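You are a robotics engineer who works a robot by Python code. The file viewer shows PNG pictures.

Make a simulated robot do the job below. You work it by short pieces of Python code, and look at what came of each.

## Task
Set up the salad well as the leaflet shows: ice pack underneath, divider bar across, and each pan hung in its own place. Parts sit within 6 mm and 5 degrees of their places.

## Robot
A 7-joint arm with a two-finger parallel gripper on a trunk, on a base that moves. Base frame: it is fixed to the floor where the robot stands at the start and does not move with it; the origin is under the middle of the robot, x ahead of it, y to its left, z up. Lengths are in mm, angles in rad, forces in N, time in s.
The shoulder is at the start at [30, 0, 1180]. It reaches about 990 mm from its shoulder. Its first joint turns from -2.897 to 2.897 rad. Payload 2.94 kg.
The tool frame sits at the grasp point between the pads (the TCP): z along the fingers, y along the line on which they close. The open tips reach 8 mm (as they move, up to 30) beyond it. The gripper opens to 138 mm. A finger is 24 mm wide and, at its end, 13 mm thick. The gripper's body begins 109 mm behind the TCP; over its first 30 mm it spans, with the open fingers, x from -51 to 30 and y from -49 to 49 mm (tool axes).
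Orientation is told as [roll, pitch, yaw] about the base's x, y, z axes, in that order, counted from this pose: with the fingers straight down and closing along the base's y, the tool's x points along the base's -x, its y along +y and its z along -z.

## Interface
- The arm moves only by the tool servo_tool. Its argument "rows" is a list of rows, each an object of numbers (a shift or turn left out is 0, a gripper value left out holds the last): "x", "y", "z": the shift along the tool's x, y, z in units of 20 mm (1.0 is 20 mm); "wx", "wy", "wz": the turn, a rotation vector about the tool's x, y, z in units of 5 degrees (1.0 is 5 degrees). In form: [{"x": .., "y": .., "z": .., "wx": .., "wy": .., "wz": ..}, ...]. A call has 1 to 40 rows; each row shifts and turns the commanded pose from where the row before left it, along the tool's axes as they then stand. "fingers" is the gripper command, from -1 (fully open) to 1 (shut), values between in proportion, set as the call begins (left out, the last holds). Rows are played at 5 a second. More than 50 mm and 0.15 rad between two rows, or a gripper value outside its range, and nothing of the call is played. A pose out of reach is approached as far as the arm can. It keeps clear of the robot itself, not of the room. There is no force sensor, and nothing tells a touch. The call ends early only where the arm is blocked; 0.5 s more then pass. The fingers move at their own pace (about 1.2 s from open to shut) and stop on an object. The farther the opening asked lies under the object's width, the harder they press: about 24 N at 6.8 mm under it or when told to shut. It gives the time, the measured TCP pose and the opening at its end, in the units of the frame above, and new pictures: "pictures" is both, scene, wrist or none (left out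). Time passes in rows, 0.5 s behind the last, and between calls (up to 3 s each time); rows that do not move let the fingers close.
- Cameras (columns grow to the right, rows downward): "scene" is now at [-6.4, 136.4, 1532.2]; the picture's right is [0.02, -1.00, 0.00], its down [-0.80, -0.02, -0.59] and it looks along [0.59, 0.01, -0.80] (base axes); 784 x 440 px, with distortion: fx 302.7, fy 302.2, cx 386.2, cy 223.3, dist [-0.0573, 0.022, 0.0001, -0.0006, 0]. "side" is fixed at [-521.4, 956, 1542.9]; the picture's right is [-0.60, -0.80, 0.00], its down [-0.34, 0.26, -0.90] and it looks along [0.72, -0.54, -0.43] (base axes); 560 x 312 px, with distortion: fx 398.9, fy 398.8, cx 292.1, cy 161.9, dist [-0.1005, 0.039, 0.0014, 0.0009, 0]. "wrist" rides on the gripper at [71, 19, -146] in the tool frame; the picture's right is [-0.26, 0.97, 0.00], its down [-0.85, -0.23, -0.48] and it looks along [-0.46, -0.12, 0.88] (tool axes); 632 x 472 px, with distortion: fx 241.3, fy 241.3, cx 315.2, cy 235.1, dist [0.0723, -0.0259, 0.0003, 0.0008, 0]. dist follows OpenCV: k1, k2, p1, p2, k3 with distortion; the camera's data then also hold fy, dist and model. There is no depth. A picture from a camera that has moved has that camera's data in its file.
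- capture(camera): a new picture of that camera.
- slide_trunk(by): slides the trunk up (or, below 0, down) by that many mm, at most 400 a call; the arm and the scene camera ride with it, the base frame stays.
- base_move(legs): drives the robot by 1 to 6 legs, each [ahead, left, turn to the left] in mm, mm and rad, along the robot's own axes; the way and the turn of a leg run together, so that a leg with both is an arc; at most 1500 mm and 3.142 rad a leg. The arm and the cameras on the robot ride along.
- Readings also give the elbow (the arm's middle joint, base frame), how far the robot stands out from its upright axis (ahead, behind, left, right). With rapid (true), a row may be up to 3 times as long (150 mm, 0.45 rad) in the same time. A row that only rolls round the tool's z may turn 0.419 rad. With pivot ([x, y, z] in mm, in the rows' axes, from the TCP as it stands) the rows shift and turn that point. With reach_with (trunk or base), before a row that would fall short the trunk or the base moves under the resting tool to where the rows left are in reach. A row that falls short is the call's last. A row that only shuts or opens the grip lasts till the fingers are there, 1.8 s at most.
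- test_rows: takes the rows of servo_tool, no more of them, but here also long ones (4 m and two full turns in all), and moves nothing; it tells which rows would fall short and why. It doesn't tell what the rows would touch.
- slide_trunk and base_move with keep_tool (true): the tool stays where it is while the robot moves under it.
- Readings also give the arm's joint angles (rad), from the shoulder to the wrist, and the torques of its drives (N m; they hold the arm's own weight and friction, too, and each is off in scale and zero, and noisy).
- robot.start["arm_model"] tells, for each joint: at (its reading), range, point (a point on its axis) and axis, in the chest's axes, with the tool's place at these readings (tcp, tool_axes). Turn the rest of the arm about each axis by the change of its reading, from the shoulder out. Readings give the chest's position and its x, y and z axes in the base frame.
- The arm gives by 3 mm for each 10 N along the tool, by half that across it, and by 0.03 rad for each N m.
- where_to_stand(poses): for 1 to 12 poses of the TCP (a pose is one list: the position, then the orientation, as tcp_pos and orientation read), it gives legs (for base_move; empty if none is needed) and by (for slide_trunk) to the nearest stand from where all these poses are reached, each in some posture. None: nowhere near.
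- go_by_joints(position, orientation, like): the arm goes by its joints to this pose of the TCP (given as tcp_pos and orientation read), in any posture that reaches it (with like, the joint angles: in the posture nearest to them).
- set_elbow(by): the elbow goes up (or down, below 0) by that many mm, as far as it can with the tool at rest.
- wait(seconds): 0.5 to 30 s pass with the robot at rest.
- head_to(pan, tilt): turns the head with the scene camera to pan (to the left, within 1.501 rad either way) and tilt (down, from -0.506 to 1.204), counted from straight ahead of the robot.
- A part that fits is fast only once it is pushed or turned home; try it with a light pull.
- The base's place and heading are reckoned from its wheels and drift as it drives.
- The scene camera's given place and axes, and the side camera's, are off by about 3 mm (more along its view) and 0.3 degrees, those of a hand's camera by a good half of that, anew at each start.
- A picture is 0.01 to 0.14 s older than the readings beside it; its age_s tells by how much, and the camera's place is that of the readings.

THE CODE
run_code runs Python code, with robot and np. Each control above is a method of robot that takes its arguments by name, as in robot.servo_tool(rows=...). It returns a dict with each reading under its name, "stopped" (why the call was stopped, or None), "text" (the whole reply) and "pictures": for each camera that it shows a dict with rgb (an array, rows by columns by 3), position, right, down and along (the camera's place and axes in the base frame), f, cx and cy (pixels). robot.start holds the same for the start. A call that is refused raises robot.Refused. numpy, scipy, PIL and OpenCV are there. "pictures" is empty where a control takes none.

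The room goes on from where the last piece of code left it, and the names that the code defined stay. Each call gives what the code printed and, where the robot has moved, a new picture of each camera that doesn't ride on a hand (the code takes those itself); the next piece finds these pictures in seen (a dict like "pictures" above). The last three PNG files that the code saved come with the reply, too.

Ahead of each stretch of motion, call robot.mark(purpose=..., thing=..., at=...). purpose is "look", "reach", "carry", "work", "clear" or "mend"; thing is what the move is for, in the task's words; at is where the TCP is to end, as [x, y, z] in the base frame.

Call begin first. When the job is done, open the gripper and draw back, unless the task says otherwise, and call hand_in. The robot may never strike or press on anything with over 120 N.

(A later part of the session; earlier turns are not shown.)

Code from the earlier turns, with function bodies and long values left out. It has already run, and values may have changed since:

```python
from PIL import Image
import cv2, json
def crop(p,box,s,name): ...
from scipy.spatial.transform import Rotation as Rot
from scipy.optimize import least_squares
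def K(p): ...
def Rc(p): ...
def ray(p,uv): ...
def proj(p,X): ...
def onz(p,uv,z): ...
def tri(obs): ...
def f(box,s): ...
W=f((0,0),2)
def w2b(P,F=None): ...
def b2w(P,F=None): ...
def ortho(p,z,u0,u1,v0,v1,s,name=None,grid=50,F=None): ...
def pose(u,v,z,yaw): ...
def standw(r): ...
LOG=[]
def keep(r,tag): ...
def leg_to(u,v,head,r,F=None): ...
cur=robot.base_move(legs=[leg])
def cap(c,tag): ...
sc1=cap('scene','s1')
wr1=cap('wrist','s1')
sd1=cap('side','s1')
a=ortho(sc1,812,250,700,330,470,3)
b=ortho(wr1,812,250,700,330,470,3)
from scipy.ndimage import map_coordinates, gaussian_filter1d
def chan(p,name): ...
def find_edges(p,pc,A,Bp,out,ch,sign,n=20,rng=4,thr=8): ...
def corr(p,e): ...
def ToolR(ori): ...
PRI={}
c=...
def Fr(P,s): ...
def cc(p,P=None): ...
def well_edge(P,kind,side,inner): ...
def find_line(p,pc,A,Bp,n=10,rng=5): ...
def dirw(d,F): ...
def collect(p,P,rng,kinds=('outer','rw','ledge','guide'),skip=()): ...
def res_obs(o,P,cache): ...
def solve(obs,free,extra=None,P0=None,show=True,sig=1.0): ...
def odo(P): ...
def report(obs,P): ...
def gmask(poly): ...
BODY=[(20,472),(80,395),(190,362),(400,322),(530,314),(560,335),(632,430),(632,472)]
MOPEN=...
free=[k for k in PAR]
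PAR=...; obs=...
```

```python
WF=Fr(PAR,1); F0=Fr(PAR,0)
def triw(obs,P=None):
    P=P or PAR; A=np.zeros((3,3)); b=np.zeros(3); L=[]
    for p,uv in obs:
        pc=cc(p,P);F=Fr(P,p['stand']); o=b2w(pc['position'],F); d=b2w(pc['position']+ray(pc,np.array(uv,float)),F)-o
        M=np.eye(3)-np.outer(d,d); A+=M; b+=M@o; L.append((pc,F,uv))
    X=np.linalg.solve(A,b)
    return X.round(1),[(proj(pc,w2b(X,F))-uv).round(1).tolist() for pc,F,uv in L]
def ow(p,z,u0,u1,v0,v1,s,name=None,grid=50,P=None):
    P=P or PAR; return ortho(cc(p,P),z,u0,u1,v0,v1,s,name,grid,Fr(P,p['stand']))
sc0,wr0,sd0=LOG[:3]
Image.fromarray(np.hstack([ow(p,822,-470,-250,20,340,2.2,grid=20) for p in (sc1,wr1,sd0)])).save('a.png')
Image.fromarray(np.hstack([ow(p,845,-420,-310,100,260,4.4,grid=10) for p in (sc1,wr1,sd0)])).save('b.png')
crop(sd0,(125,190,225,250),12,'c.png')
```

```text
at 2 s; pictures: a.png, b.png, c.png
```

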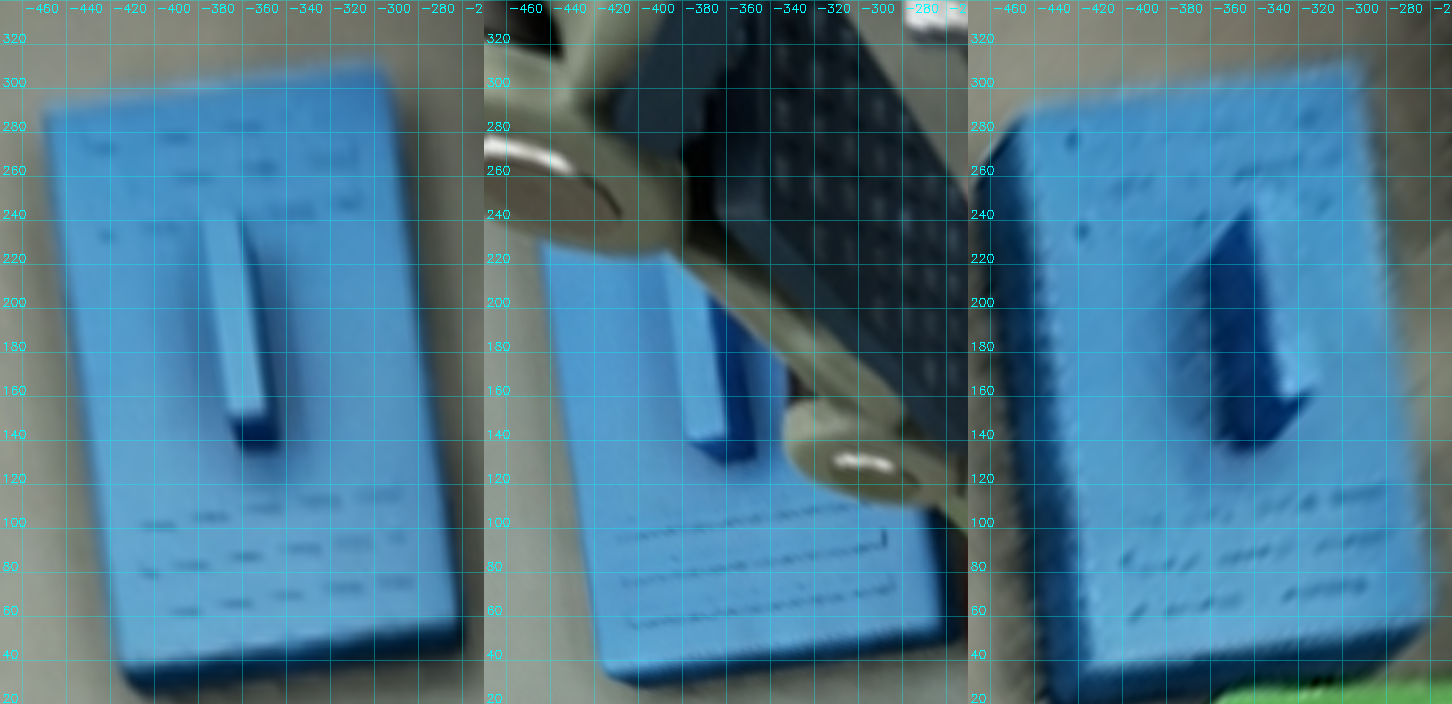

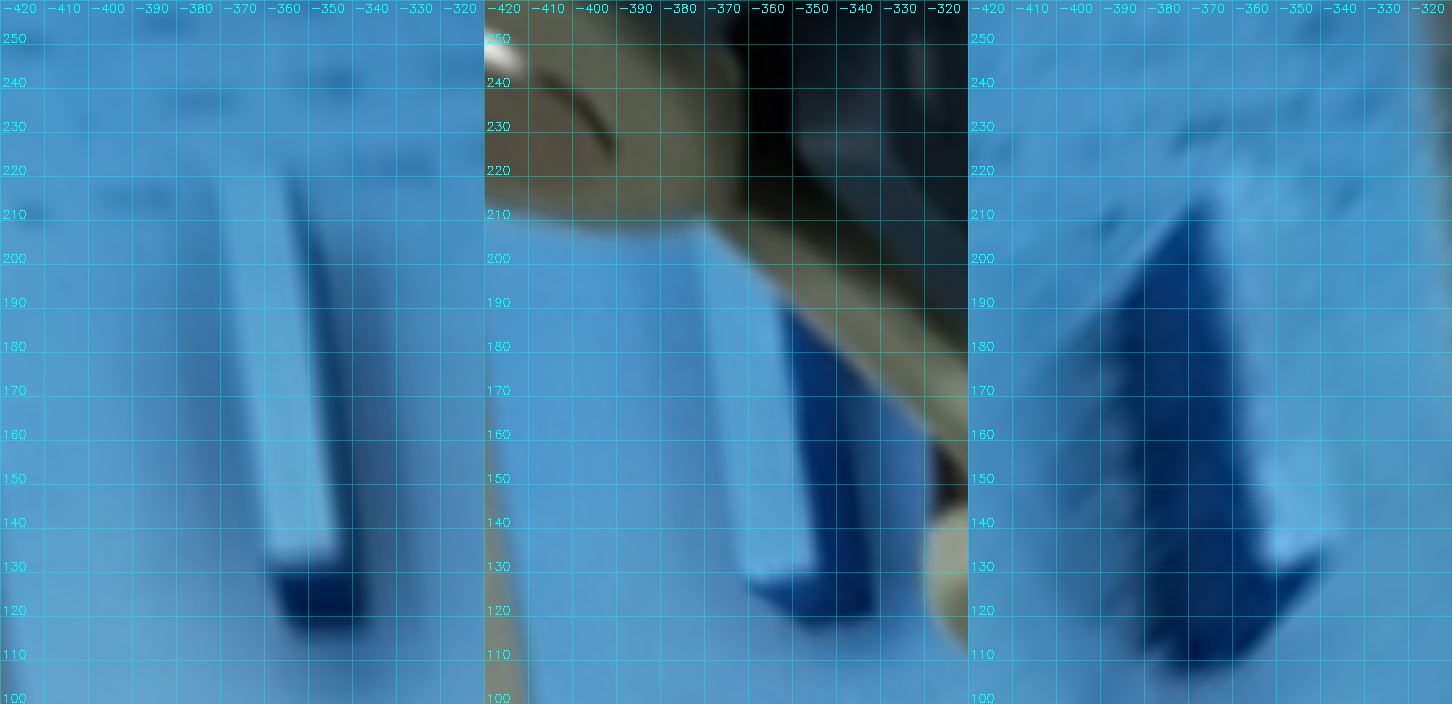

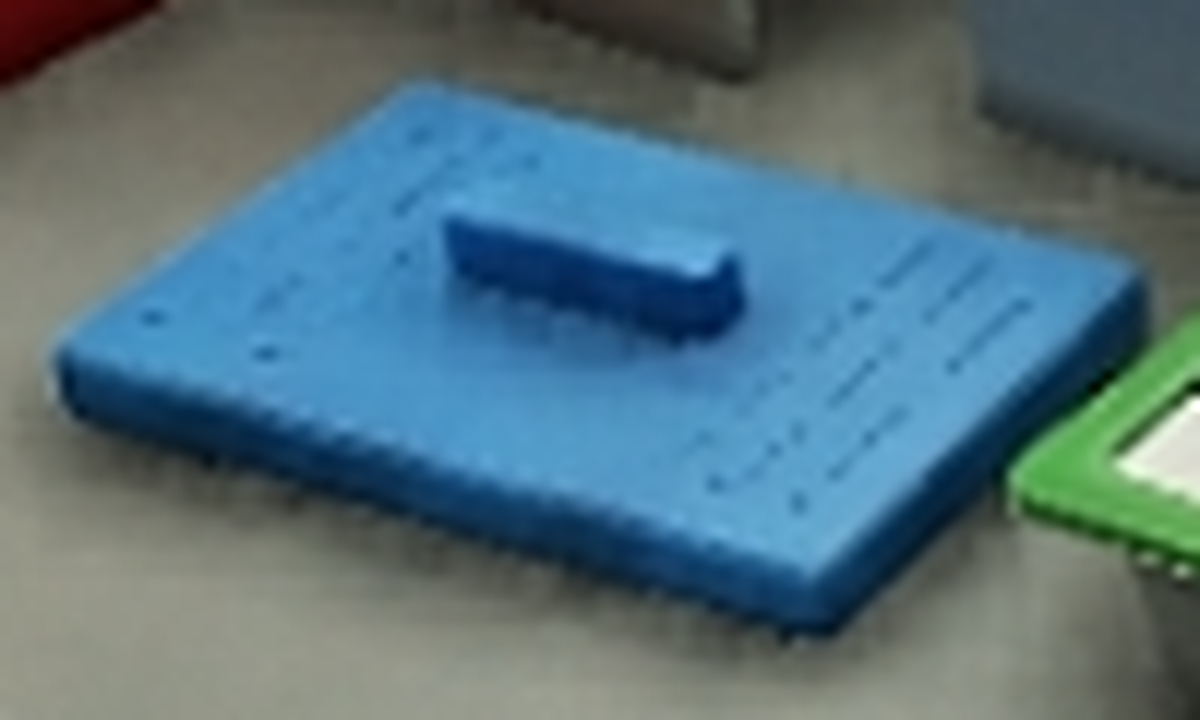

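```python
from scipy.interpolate import PchipInterpolator
from scipy.spatial.transform import Slerp
CAMOFF=np.array([70.9,18.4,-146.2]); CAMR=None
Ms=[Rc(p)@ToolR(p['ori']) for p in LOG if p['cam']=='wrist']
CAMR=Rot.from_matrix(Ms).mean().as_matrix()
def tool_from_cam(p):
    T=Rc(p).T@CAMR; return p['position']-T@CAMOFF,T
def Rw(yaw_deg,lean=0,F=None):
    """tool axes in base; yaw relative to the well; lean: fingers tilt toward +v (deg)"""
    F=F or WF
    return Rot.from_euler('z',F['th']).as_matrix()@Rot.from_euler('y',-np.radians(lean)).as_matrix()@ToolR([0,0,np.radians(yaw_deg)])
def make_rows(p0,R0,way,vmax=45,wmax=.135,ease=True,rs=(0,1),rnd=0,nmin=2):
    """way: list of base points; last orientation R1; rounded corners"""
    pts,R1=way
    P=np.array([p0]+list(pts),float)
    seg=np.linalg.norm(np.diff(P,axis=0),axis=1); L=max(seg.sum(),1e-6)
    s=np.r_[0,np.cumsum(seg)]; ss=np.linspace(0,L,600)
    D=np.stack([np.interp(ss,s,P[:,i]) for i in range(3)],1)
    if rnd and len(P)>2:
        k=rnd/L*600; m=int(min(4*k,598))
        E=np.vstack([2*D[0]-D[m:0:-1],D,2*D[-1]-D[-2:-m-2:-1]])
        D=gaussian_filter1d(E,k,axis=0,truncate=3.9)[m:m+600]
    rv=Rot.from_matrix(R1@R0.T).as_rotvec(); ang=np.linalg.norm(rv)
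    a=np.clip((np.linspace(0,1,600)-rs[0])/(rs[1]-rs[0]),0,1)
    cost=np.r_[0,np.cumsum(np.maximum(np.linalg.norm(np.diff(D,axis=0),axis=1)/vmax,np.diff(a)*ang/wmax)+1e-9)]
    n=max(nmin,int(np.ceil(cost[-1]+(2 if ease else 0))))
    w=np.ones(n)
    if ease and n>=4: w[0]=.4; w[1]=.8; w[-1]=.25; w[-2]=.6
    c=np.cumsum(w)/w.sum()*cost[-1]
    idx=np.interp(c,cost,np.arange(600))
    rows=[];pp,RR=np.array(p0,float),R0; tr=[]
    for i in idx:
        pn=np.array([np.interp(i,np.arange(600),D[:,j]) for j in range(3)]); Rn=Rot.from_rotvec(rv*np.interp(i,np.arange(600),a)).as_matrix()@R0
        d=RR.T@(pn-pp)/20; wv=np.degrees(Rot.from_matrix(RR.T@Rn).as_rotvec())/5
        rows.append(dict(zip(('x','y','z','wx','wy','wz'),[round(float(x),5) for x in np.r_[d,wv]]))); pp,RR=pn,Rn; tr.append(pn)
    return rows,np.array(tr)
STAND=1
def now(tag=None):
    p=cap('wrist',tag or 'pose'); p['stand']=STAND
    if tag is None: LOG.pop()
    return tool_from_cam(p)+(p,)
def showpose(p):
    t,T=tool_from_cam(p); F=Fr(PAR,p['stand'])
    Tw=Rot.from_euler('z',-F['th']).as_matrix()@T
    e=np.degrees(Rot.from_matrix(Tw@np.diag([-1.,1,-1])).as_euler('xyz'))
    print('tcp(w)',b2w(t,F).round(2),'rpy(w)',e.round(2),'| read',b2w(p['tcp'],F).round(1))
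def fing(g): return float(1-g/69)
def go(ptsw,R1,gap=None,tag='x',test=False,pre=0,post=0,start=None,**kw):
    global cur
    p0,R0=start or now()[:2]
    rows,tr=make_rows(p0,R0,([w2b(q) for q in ptsw],R1),**kw)
    rows=[{}]*pre+rows+[{}]*post
    rows=[r or {'x':0.} for r in rows]
    if test:
        print(len(rows),robot.test_rows(rows=rows)['text']); print(b2w(tr).round().tolist()); return
    args=dict(rows=rows)
    if gap is not None: args['fingers']=fing(gap)
    cur=robot.servo_tool(**args)
    print('rows',len(rows),'stopped',cur['stopped'],'t',cur['time_s'],'gap',cur['finger_gap'],'q',cur['joint angles'],'tau',cur['joint torques'],'elbow',b2w(cur['elbow']).round(),'trunk',cur['trunk travel left (down, up)'],'base',cur['robot x, y, heading'])
    p=now(tag)[2]; showpose(p); return p
go([[-340,160,990],[-357,172,925]],Rw(8),test=True,rnd=25)
```

```text
14 every row is in reach
[[-6.0, -54.0, 1190.0], [-32.0, -38.0, 1174.0], [-65.0, -16.0, 1155.0], [-98.0, 5.0, 1135.0], [-131.0, 26.0, 1115.0], [-163.0, 47.0, 1096.0], [-196.0, 68.0, 1076.0], [-229.0, 89.0, 1056.0], [-262.0, 110.0, 1037.0], [-295.0, 131.0, 1017.0], [-326.0, 151.0, 995.0], [-347.0, 165.0, 960.0], [-354.0, 170.0, 935.0], [-357.0, 172.0, 925.0]]
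at 2 s; pictures: scene, side
```

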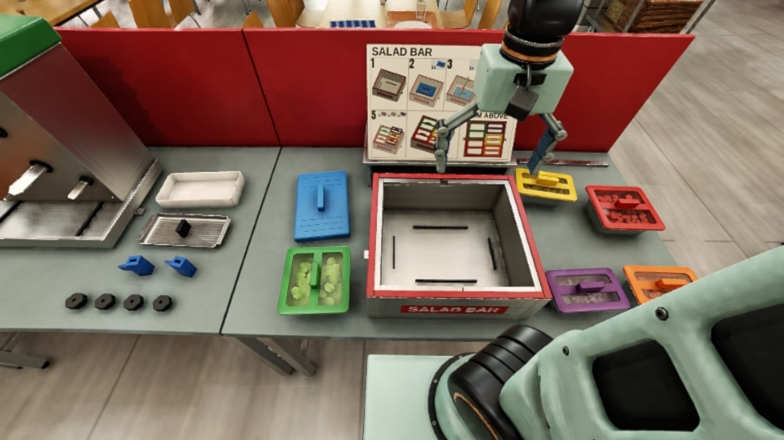

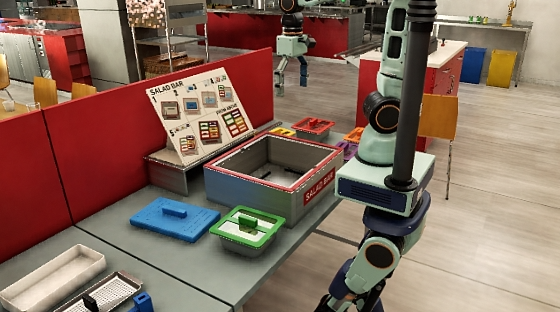

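```python
robot.mark(purpose='reach',thing='ice pack',at=w2b([-357,172,855]).round(1).tolist())
wr2=go([[-340,160,990],[-357,172,915]],Rw(8),gap=44,tag='icehover',rnd=25)
def both(tag):
    a=cap('scene',tag); a['stand']=STAND; b=cap('side',tag); b['stand']=0; return a,b
sc2,sd2=both('icehover')
crop(wr2,(0,0,632,472),2,'a.png'); crop(sc2,(250,100,450,280),6,'b.png'); crop(sd2,(110,110,270,260),7,'c.png')
```

```text
rows 14 stopped None t 5.1 gap 43.5 q [-0.688, 1.08, -0.293, 1.012, 0.293, 1.084, 0.26] tau [0.22, -22.78, -2.02, -7.15, 0.03, -0.04, -0.14] elbow [-217. -119. 1321.] trunk [-400.0, 54.0] base [174.7, 67.3, 0.383]
tcp(w) [-356.11  174.2   915.09] rpy(w) [ 0.2  -0.12  8.11] | read [-354.5  173.7  915.2]
at 5 s; pictures: scene, side, a.png, b.png, c.png
```

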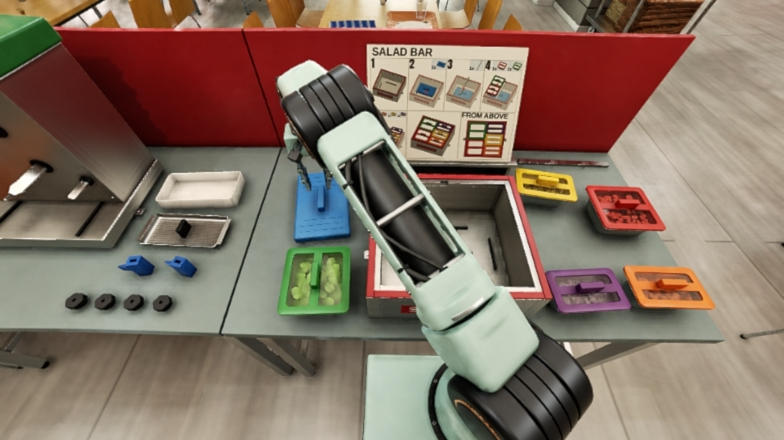

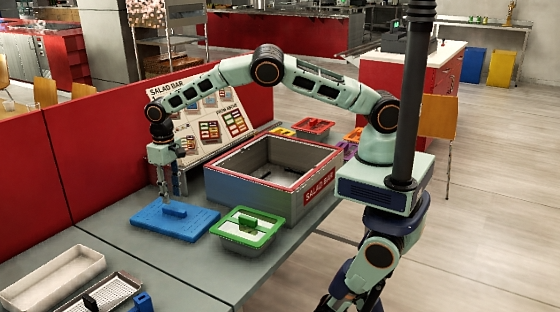

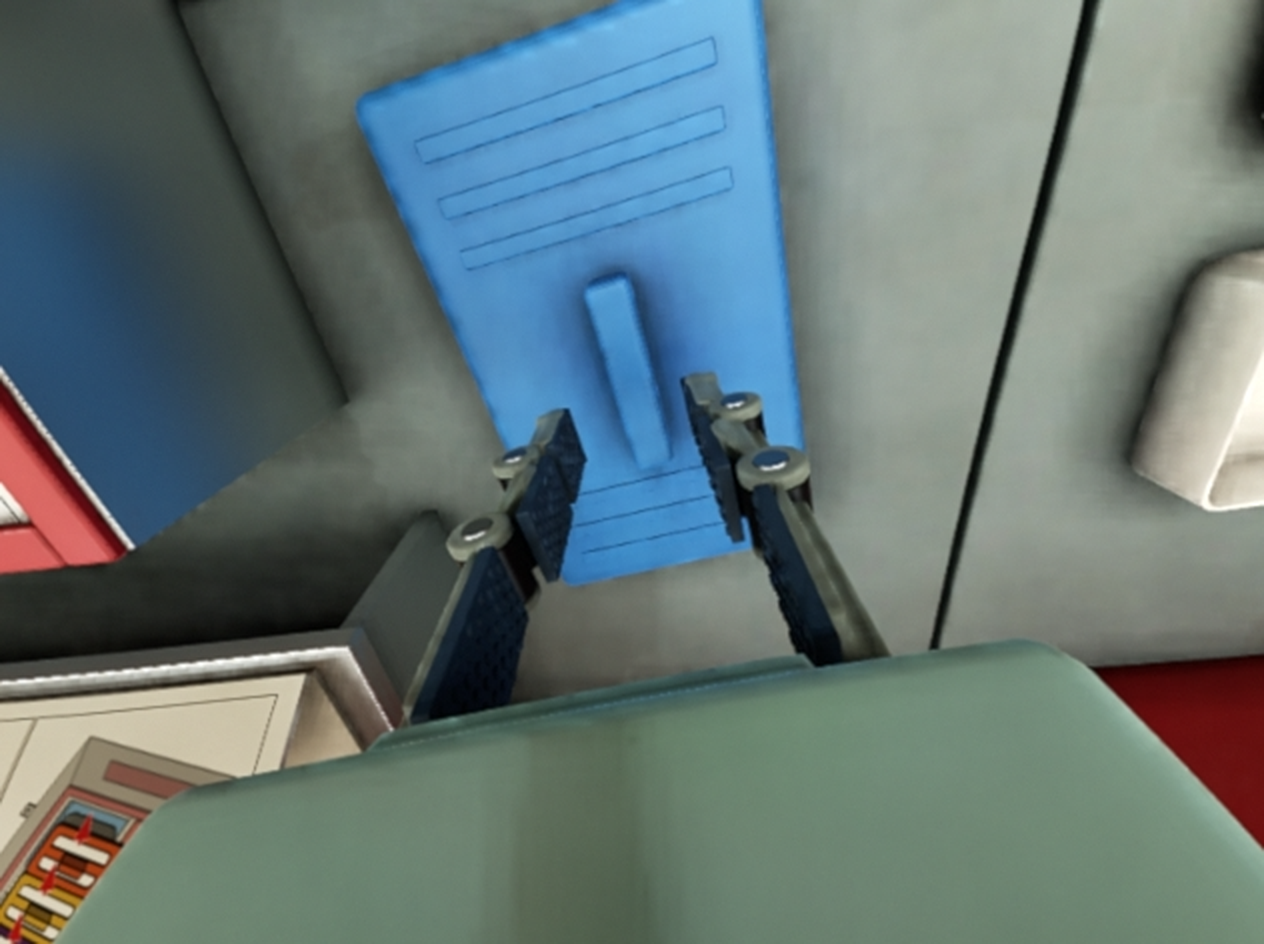

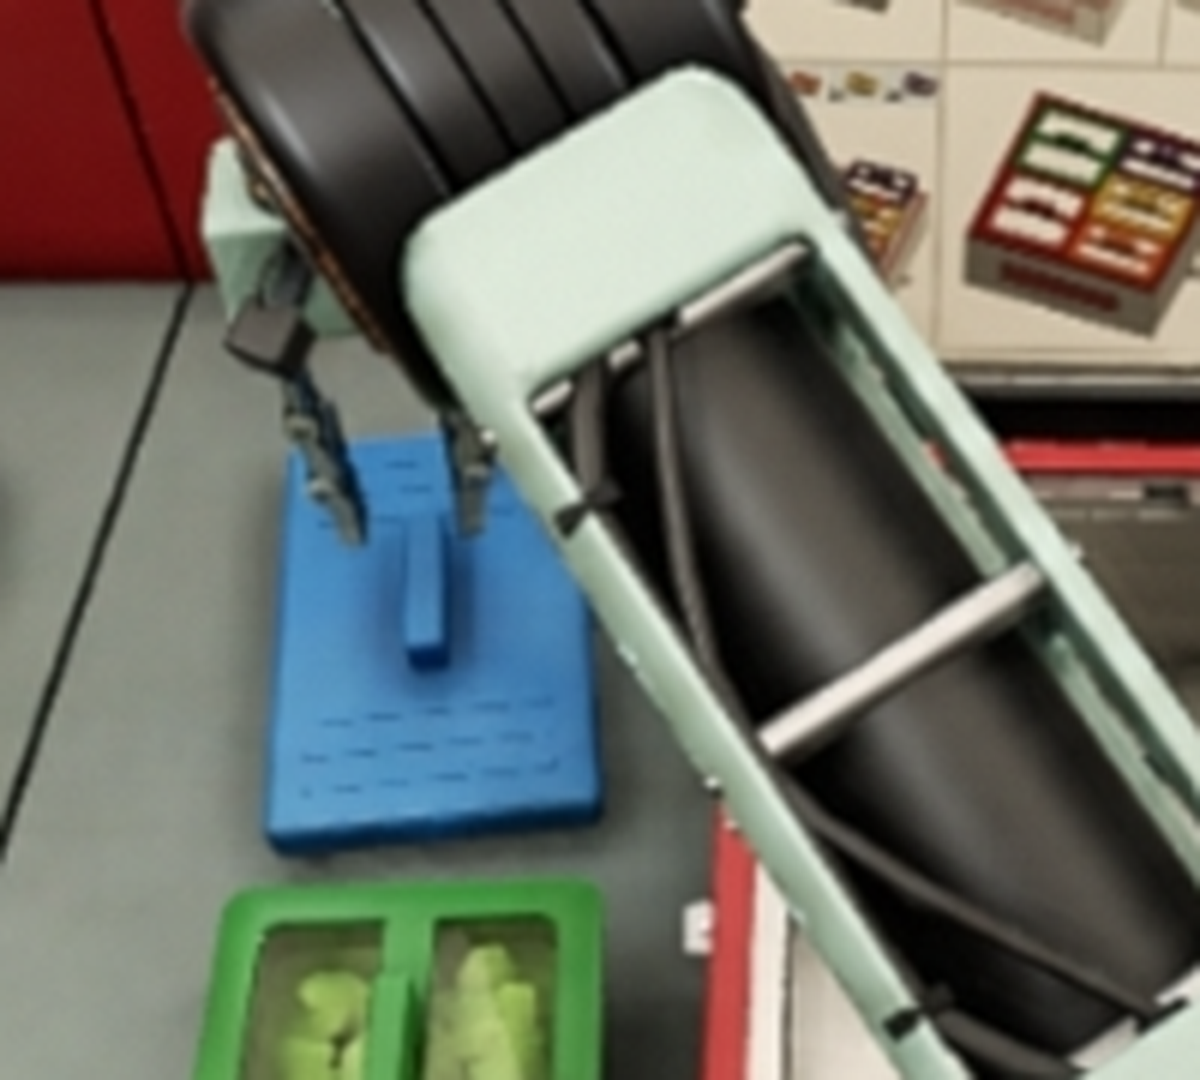

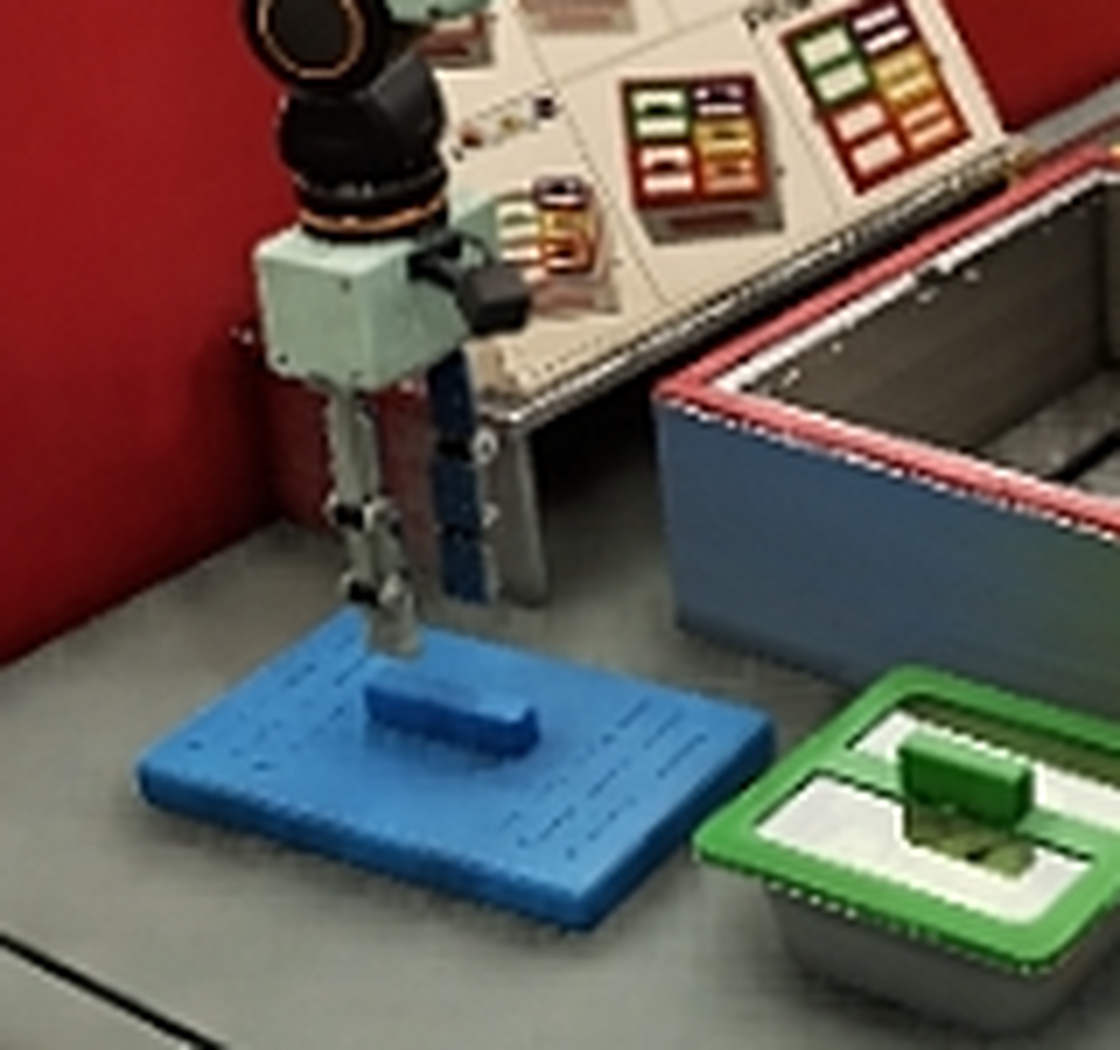

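```python
def tool_ray(p,uv):
    t,T=tool_from_cam(p); pc=cc(p); return (pc['position']-t)@T, ray(pc,np.array(uv,float))@T
def on_tool(p,uv,ax,val):
    o,d=tool_ray(p,uv); return (o+d*(val-o[ax])/d[ax]).round(1)
crop(wr2,(230,160,420,310),7,'a.png')
def rect_edge(P,nm,side,inner,frac=(.85,.85),dims=None):
    dm=dims or nm
    ax,sg={'L':(0,-1),'R':(0,1),'F':(1,-1),'B':(1,1)}[side]
    h=np.array([P[dm+'_a'],P[dm+'_b']]); z=P[nm+'_z']-(0 if inner else P[dm+'_t'])
    A=np.zeros(3);Bq=np.zeros(3);out=np.zeros(3)
    L=h[1-ax]*frac[1-ax]
    A[ax]=Bq[ax]=sg*h[ax];A[1-ax]=-L;Bq[1-ax]=L;out[ax]=sg
    R=Rot.from_euler('z',np.radians(P[nm+'_r'])).as_matrix(); c=np.array([P[nm+'_u'],P[nm+'_v'],z])
    return R@A+c,R@Bq+c,R@out
def collect_rect(p,P,nm,ch,rng=4,thr=8,sides='LRFB',dims=None,frac=(.85,.85),only_inner=False):
    pc=cc(p,P);F=Fr(P,p['stand']); cw=b2w(pc['position'],F); obs=[]
    for side in sides:
        A,Bq,out=rect_edge(P,nm,side,True,frac,dims); inner=(cw-A)@out<0
        if only_inner and not inner: continue
        A,Bq,out=rect_edge(P,nm,side,inner,frac,dims)
        e=find_edges(p,pc,w2b(A,F),w2b(Bq,F),dirw(out,F),ch,-1,24,rng,thr)
        if len(e)>=4: obs.append(dict(p=p,fn=(lambda P,s=side,i=inner:rect_edge(P,nm,s,i,frac,dims)[:2]),ch=ch,name=nm+side,s=np.array([x[0] for x in e]),q=np.array([x[1] for x in e]),n=np.array([x[2] for x in e])))
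    return obs
PAR.update(ice_u=-357,ice_v=172,ice_r=8,ice_z=822,ice_a=80,ice_b=130,ice_t=18,b_blue=0); PRI['b_blue']=(0,.3)
M44=gmask([BODY,[(338,183),(385,190),(410,225),(450,330),(395,335),(340,230)],[(285,200),(298,230),(283,290),(262,355),(195,365),(220,262),(245,222)]])
wr2['mask']=M44
wellobs=obs
for rng in (8,3):
    iceobs=[]
    for p in (sc0,sd0,sc1,wr1,wr2): iceobs+=collect_rect(p,PAR,'ice','blue',rng,10)
    PAR=solve(wellobs+iceobs,list(PAR),odo,show=rng==3)
report(iceobs,PAR)
def overlay(p,obs,P,name,s=2,box=None):
    im=cv2.resize(p['rgb'],None,fx=s,fy=s,interpolation=cv2.INTER_CUBIC)
    pc=cc(p,P);F=Fr(P,p['stand'])
    for o in obs:
        if o['p'] is not p: continue
        A,Bq=o['fn'](P); q=proj(pc,w2b(A+(Bq-A)*np.linspace(0,1,30)[:,None],F))
        for a in q: cv2.circle(im,tuple(np.round((a+.5)*s-.5).astype(int).tolist()),1,(255,255,0),-1)
        for a in o['q']: cv2.circle(im,tuple(np.round((a+.5)*s-.5).astype(int).tolist()),2,(255,0,255),1)
    if box: im=im[box[1]*s:box[3]*s,box[0]*s:box[2]*s]
    Image.fromarray(im).save(name)
overlay(wr2,iceobs,PAR,'b.png')
Image.fromarray(np.hstack([ow(p,845,-420,-310,100,260,4.4,grid=10) for p in (sc1,wr1,wr2)])).save('c.png')
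```

```text
zr=937.16(2.87) Au=195.09(0.73) Av=180.16(0.77) au=180.44(0.70) av=165.85(0.72) dl=6.20(0.65) bu=167.79(0.66) bv=152.60(0.70) gu=136.46(0.48) gv=85.46(0.38) zg=813.86(3.11) tr=1.56(1.17) o0x=565.22(2.29) o0y=209.15(1.62) t0=22.38(0.13) o1x=564.42(2.16) o1y=209.95(1.60) t1=22.32(0.11) b_red=0.29(0.18) b_gb=-0.03(0.20) b_lum=-0.22(0.19) scene0=1.03(1.87) scene1=4.80(1.85) scene2=-2.77(2.68) scene3=-0.31(0.11) scene4=0.06(0.10) scene5=-0.08(0.10) wrist0=0.37(1.49) wrist1=1.16(1.51) wrist2=-1.07(2.76) wrist3=0.01(0.10) wrist4=0.14(0.06) wrist5=-0.11(0.09) side0=0.19(2.68) side1=0.06(2.64) side2=-0.19(3.59) side3=-0.18(0.12) side4=0.05(0.12) side5=0.07(0.12) ice_u=-356.23(0.56) ice_v=172.60(0.90) ice_r=8.04(0.16) ice_z=823.82(2.95) ice_a=78.84(0.52) ice_b=128.68(0.80) ice_t=18.10(1.81) b_blue=0.03(0.18) cost 36.467381922898106

 scene start: iceL[24] -0.11/0.19 iceR[24] -0.11/0.13 iceF[21] -0.15/0.12 iceB[24] 0.01/0.03 
 side start: iceL[24] -0.04/0.09 iceR[24] -0.15/0.04 iceF[24] -0.16/0.18 iceB[24] 0.03/0.09 
 scene s1: iceL[24] 0.07/0.13 iceR[24] 0.01/0.08 iceF[24] 0.62/0.50 iceB[24] 0.09/0.09 
 wrist s1: iceL[14] 0.12/0.12 iceF[24] 0.42/0.35 
 wrist icehover: iceL[18] -0.05/0.08 iceR[14] 0.06/0.07 iceF[16] -0.03/0.11 iceB[17] -0.04/0.06
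at 5 s; pictures: a.png, b.png, c.png
```

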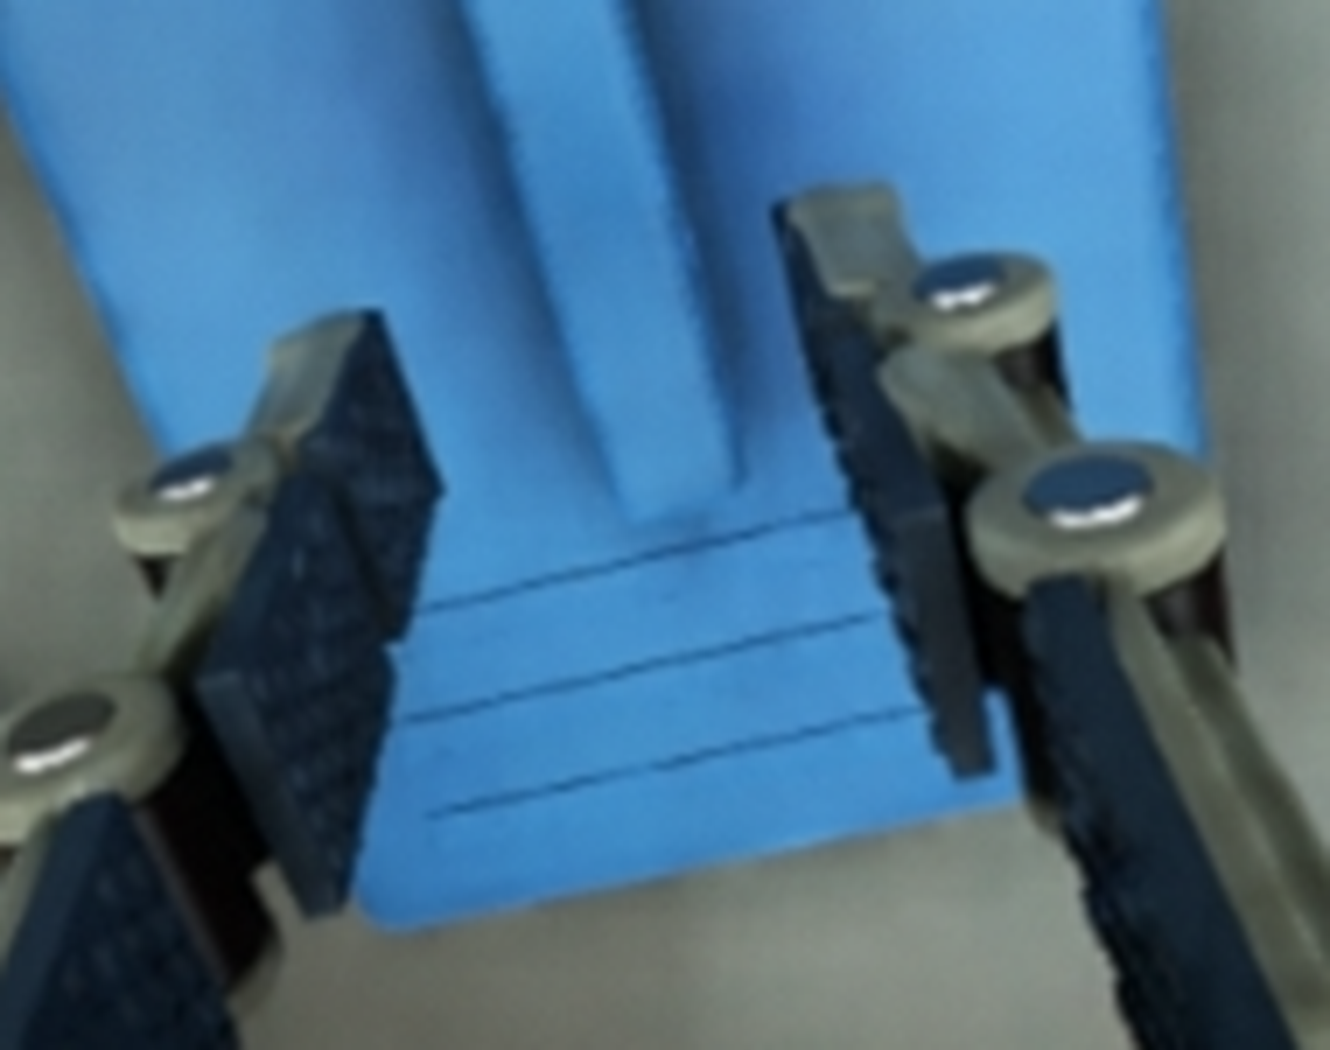

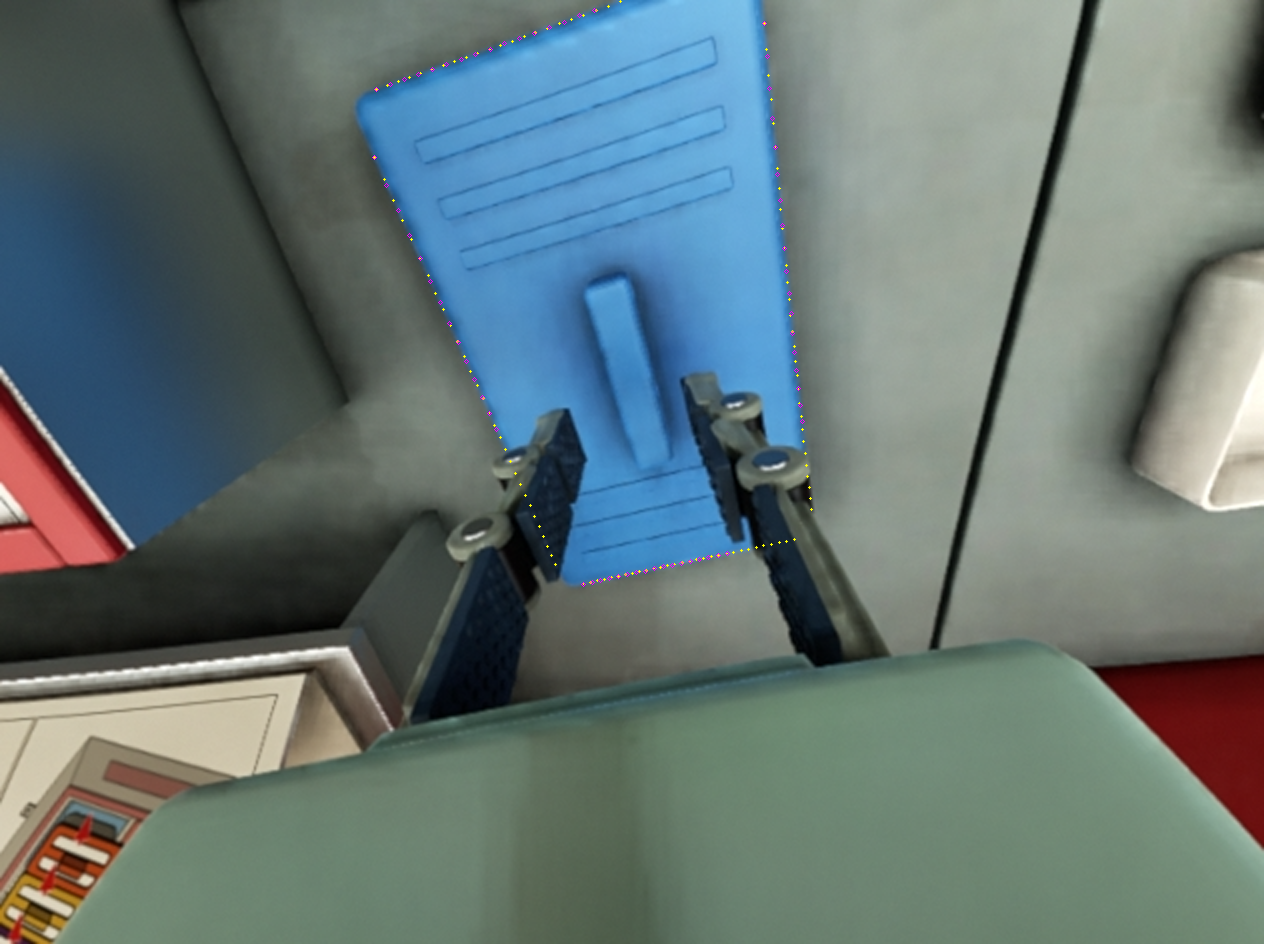

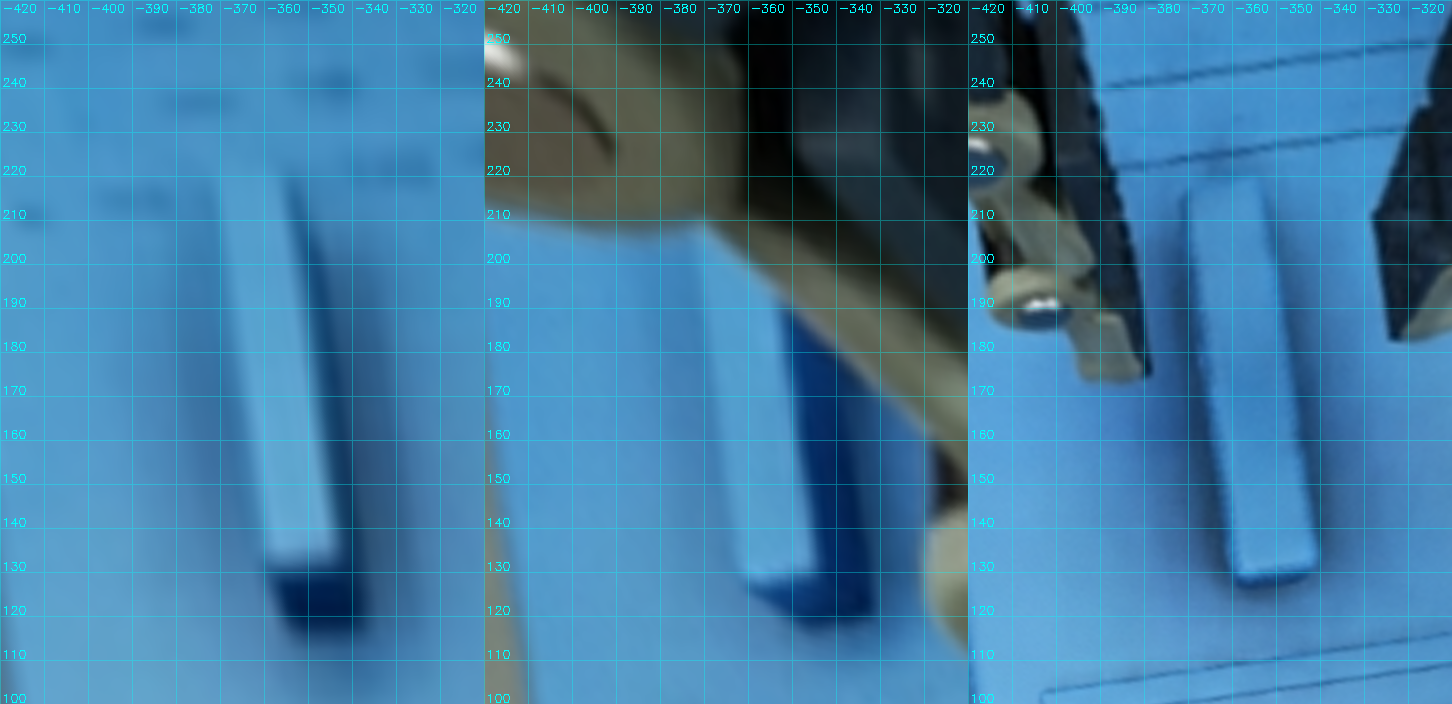

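```python
Z=f((230,160),7)
for nm,q in dict(Lnear=Z(381,310),Lfar=Z(444,489),Rnear=Z(770,205)).items():
    print(nm,'x=+-12',on_tool(wr2,q,0,12 if 'near' in nm else -12),'y',on_tool(wr2,q,1,-21.75 if nm[0]=='L' else 21.75))
for z in (22,24,26,28,30,32):
    print(z,[on_tool(wr2,q,2,z)[:2].tolist() for q in (Z(381,310),Z(444,489),Z(770,205))])
# open fingers
for z in (4,6,8,10,12): print(z,[on_tool(wr1,q,2,z)[:2].tolist() for q in (W(436,462),W(463,514),W(832,362),W(835,421))])
t,T=tool_from_cam(wr2)
Zs=f((110,110),7); Zc=f((250,100),6)
X,e=triw([(sd2,Zs(483,603)),(wr2,Z(381,310)),(sc2,Zc(460,535))]); print((w2b(X)-t)@T,e)
X,e=triw([(wr2,Z(770,205)),(sc2,Zc(364,543))]); print((w2b(X)-t)@T,e)
crop(wr1,(170,165,470,275),4.5,'a.png')
```

```text
Lnear x=+-12 [ 12.  -21.5  25.8] y [ 11.7 -21.7  26.7]
Lfar x=+-12 [-12.  -22.2  28.7] y [-11.1 -21.8  26.8]
Rnear x=+-12 [12.  21.9 27.3] y [14.3 21.8 20.5]
22 [[13.3, -20.7], [-8.9, -20.6], [13.8, 21.8]]
24 [[12.6, -21.1], [-9.8, -21.1], [13.1, 21.8]]
26 [[11.9, -21.6], [-10.8, -21.6], [12.4, 21.9]]
28 [[11.3, -22.1], [-11.7, -22.0], [11.8, 21.9]]
30 [[10.6, -22.5], [-12.6, -22.5], [11.1, 21.9]]
32 [[9.9, -23.0], [-13.6, -23.0], [10.4, 22.0]]
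4 [[12.1, -67.6], [-10.4, -67.7], [12.2, 68.6], [-8.3, 68.3]]
6 [[11.3, -68.7], [-11.5, -68.8], [11.5, 69.2], [-9.4, 68.9]]
8 [[10.6, -69.9], [-12.6, -69.9], [10.7, 69.9], [-10.4, 69.6]]
10 [[9.8, -71.0], [-13.6, -71.1], [9.9, 70.5], [-11.5, 70.2]]
12 [[9.0, -72.1], [-14.7, -72.2], [9.2, 71.2], [-12.5, 70.9]]
[ 10.61889683 -23.85118732  28.28344902] [[-0.1, 0.2], [-1.0, -0.4], [-0.1, -0.2]]
[10.76424739 21.22016565 28.23855803] [[0.6, -0.4], [0.2, -0.1]]
at 5 s; pictures: a.png
```

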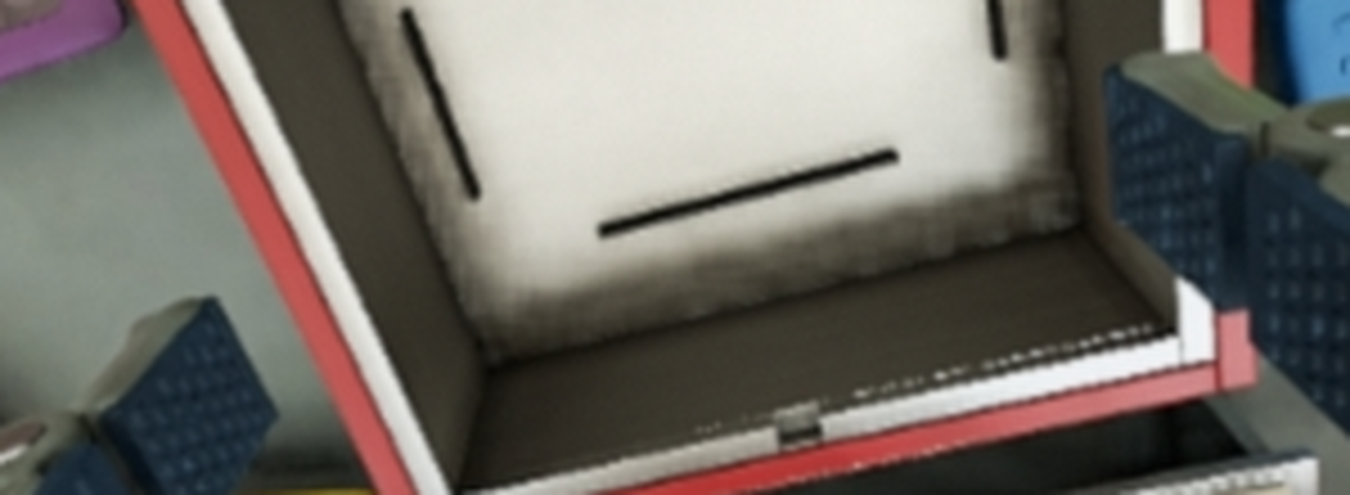

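```python
WF=Fr(PAR,1)
def grip(gap,tag,n=1):
    global cur
    cur=robot.servo_tool(rows=[{'x':0.}]*n,fingers=fing(gap))
    print('stopped',cur['stopped'],'t',cur['time_s'],'gap',cur['finger_gap'],'tau',cur['joint torques'])
    p=now(tag)[2]; showpose(p); return p
showpose(wr2)
robot.mark(purpose='reach',thing='ice pack',at=w2b([-356.2,172.6,859]).round(1).tolist())
wr3=go([[-356.2,172.6,859]],Rw(8.04),tag='icedown',vmax=25)
wr4=grip(0,'icegrip')
sc4,sd4=both('icegrip')
crop(wr4,(0,0,632,472),2,'a.png'); crop(sd4,(110,130,270,260),7,'c.png')
```

```text
tcp(w) [-355.11  175.4   915.09] rpy(w) [ 0.2  -0.12  7.97] | read [-353.5  174.8  915.2]
rows 5 stopped None t 6.5 gap 43.5 q [-0.688, 1.166, -0.278, 1.005, 0.297, 1.007, 0.269] tau [-0.42, -23.64, -2.21, -6.62, -0.04, -0.04, -0.07] elbow [-224. -111. 1288.] trunk [-400.0, 54.0] base [174.7, 67.3, 0.383]
tcp(w) [-356.4   171.98  860.22] rpy(w) [-0.17  0.03  7.97] | read [-355.7  172.3  859.5]
stopped None t 7.2 gap 20.2 tau [-0.85, -23.66, -1.55, -7.31, 0.3, -0.09, -0.11]
tcp(w) [-355.94  172.13  860.15] rpy(w) [-0.24  0.02  7.95] | read [-355.2  172.4  859.4]
at 7 s; pictures: scene, side, a.png, c.png
```

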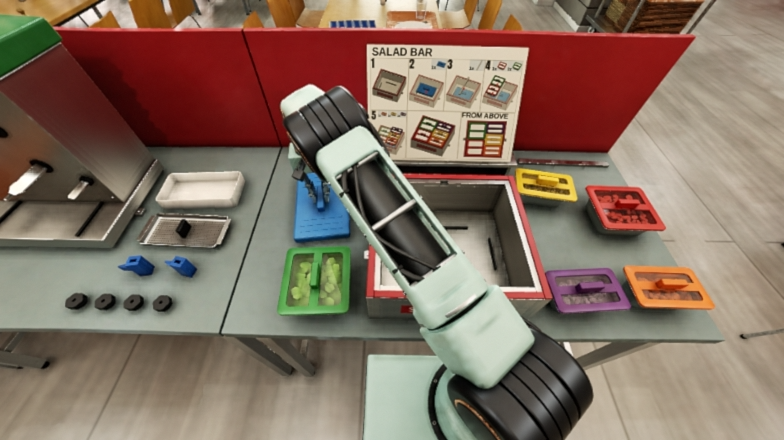

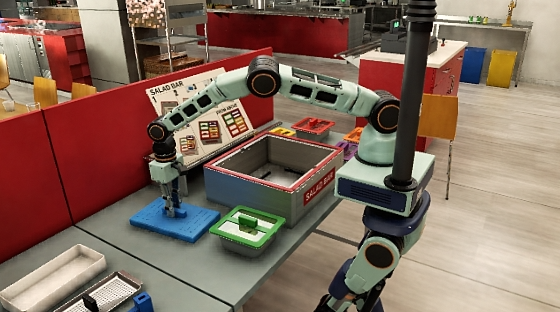

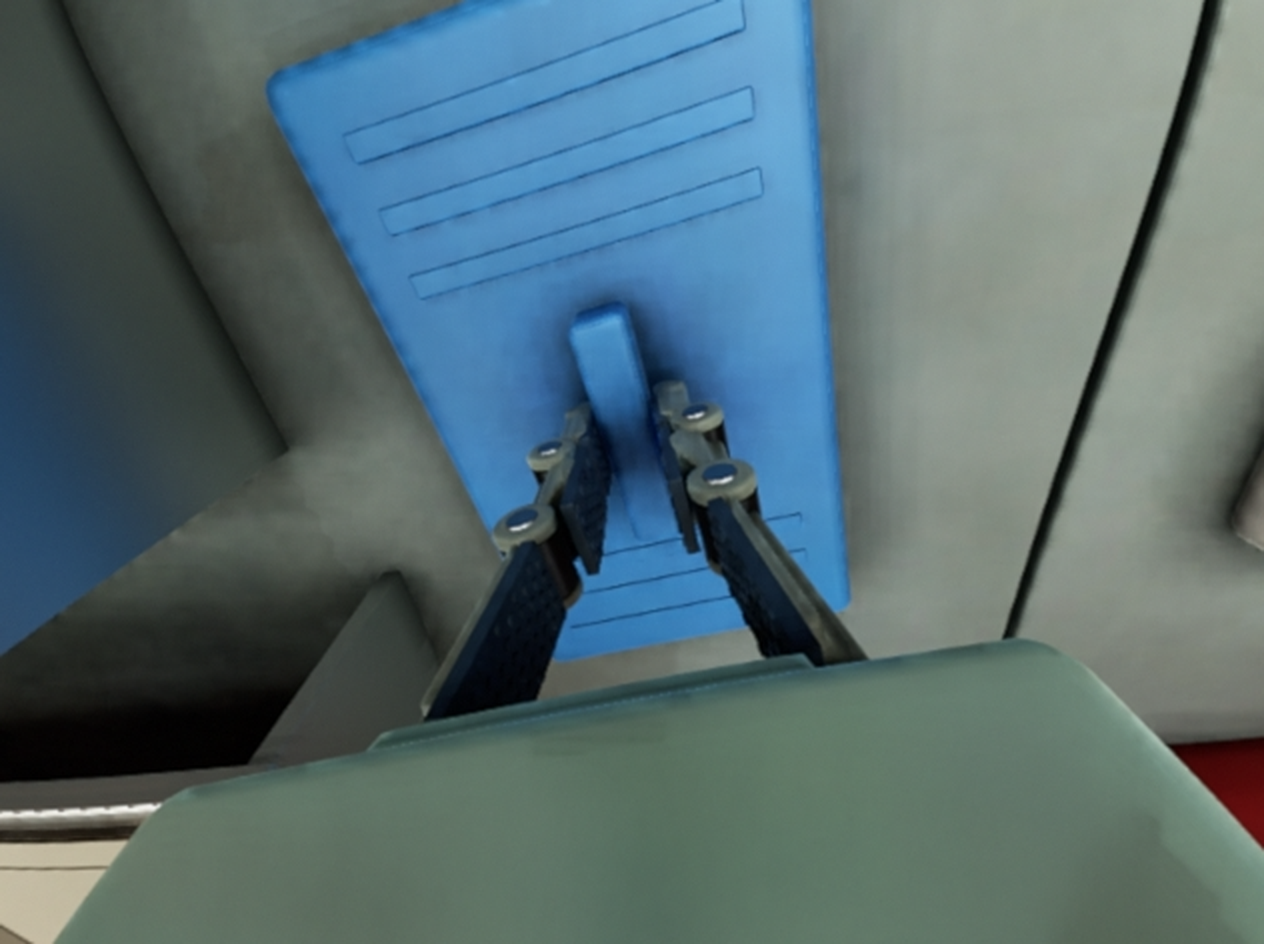

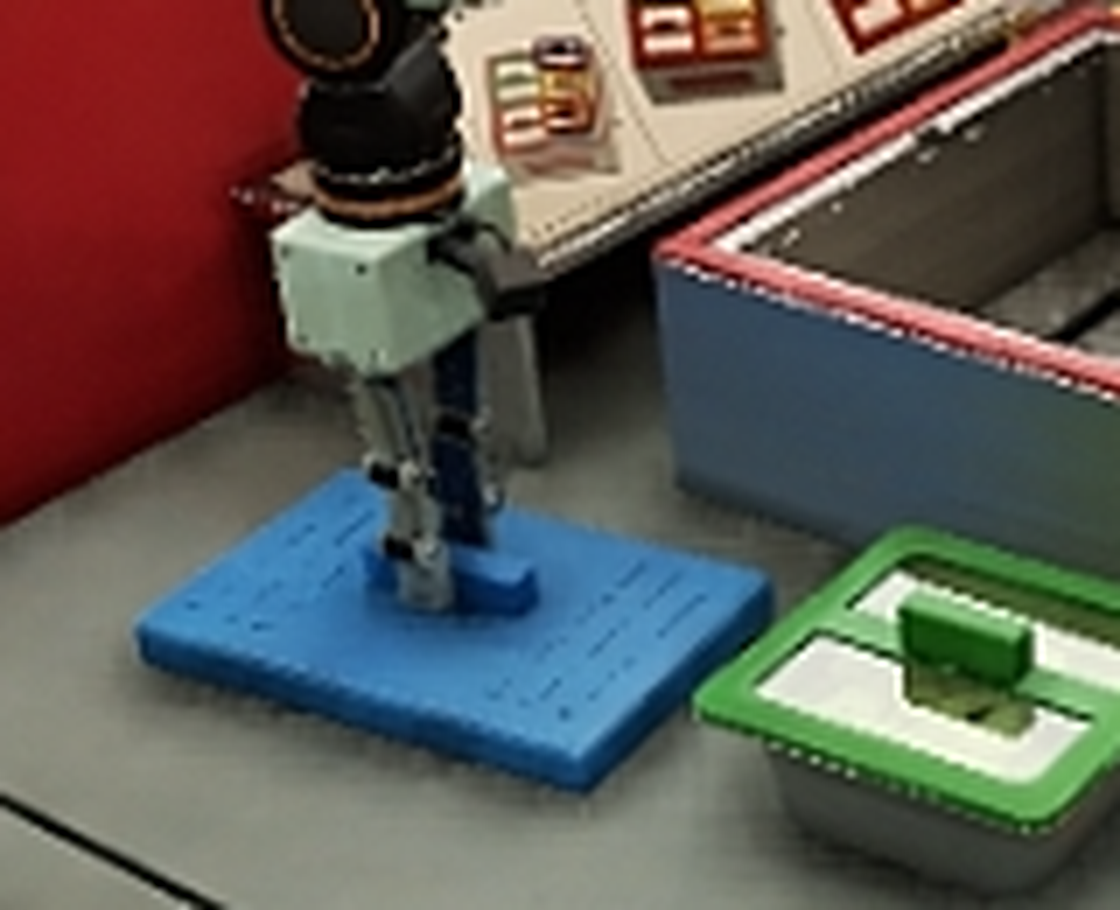

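```python
M20=gmask([BODY,[(324,187),(345,187),(368,205),(385,240),(440,332),(375,335),(338,280),(324,215)],[(282,202),(298,198),(310,240),(300,292),(275,355),(200,365),(243,262),(260,222)]])
wr3['mask']=M44; wr4['mask']=M20
iceobs+=collect_rect(wr3,PAR,'ice','blue',4,10)
PAR=solve(wellobs+iceobs,list(PAR),odo)
WF=Fr(PAR,1)
way=[[-356,172,1028],[-20,0,1028],[0,0,900]]
go(way,Rw(90),test=True,rnd=22,rs=(.22,.78))
```

```text
zr=938.94(2.79) Au=194.48(0.69) Av=179.55(0.73) au=179.90(0.66) av=165.35(0.69) dl=6.19(0.64) bu=167.26(0.63) bv=152.09(0.67) gu=136.07(0.46) gv=85.22(0.37) zg=816.00(3.01) tr=1.68(1.17) o0x=563.75(2.18) o0y=208.99(1.60) t0=22.38(0.13) o1x=563.22(2.06) o1y=210.01(1.58) t1=22.31(0.11) b_red=0.31(0.18) b_gb=-0.02(0.20) b_lum=-0.20(0.19) scene0=0.95(1.86) scene1=4.70(1.85) scene2=-2.77(2.69) scene3=-0.30(0.11) scene4=0.06(0.10) scene5=-0.07(0.10) wrist0=0.61(1.48) wrist1=0.94(1.50) wrist2=-1.92(2.74) wrist3=0.03(0.09) wrist4=0.14(0.06) wrist5=-0.10(0.09) side0=0.25(2.68) side1=-0.26(2.64) side2=0.58(3.58) side3=-0.15(0.12) side4=0.09(0.12) side5=0.09(0.12) ice_u=-355.31(0.49) ice_v=172.49(0.89) ice_r=7.97(0.14) ice_z=826.22(2.77) ice_a=78.41(0.51) ice_b=127.88(0.73) ice_t=19.32(1.63) b_blue=0.02(0.17) cost 44.04933790102372
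19 every row is in reach
[[-356.0, 173.0, 878.0], [-356.0, 173.0, 914.0], [-356.0, 172.0, 958.0], [-354.0, 171.0, 1003.0], [-341.0, 164.0, 1024.0], [-312.0, 150.0, 1028.0], [-281.0, 134.0, 1028.0], [-249.0, 117.0, 1028.0], [-218.0, 101.0, 1028.0], [-186.0, 85.0, 1028.0], [-155.0, 69.0, 1028.0], [-123.0, 53.0, 1028.0], [-92.0, 37.0, 1028.0], [-61.0, 21.0, 1028.0], [-29.0, 5.0, 1022.0], [-13.0, 0.0, 982.0], [-6.0, -0.0, 938.0], [-2.0, -0.0, 911.0], [0.0, -0.0, 900.0]]
at 7 s; pictures: scene, side
```

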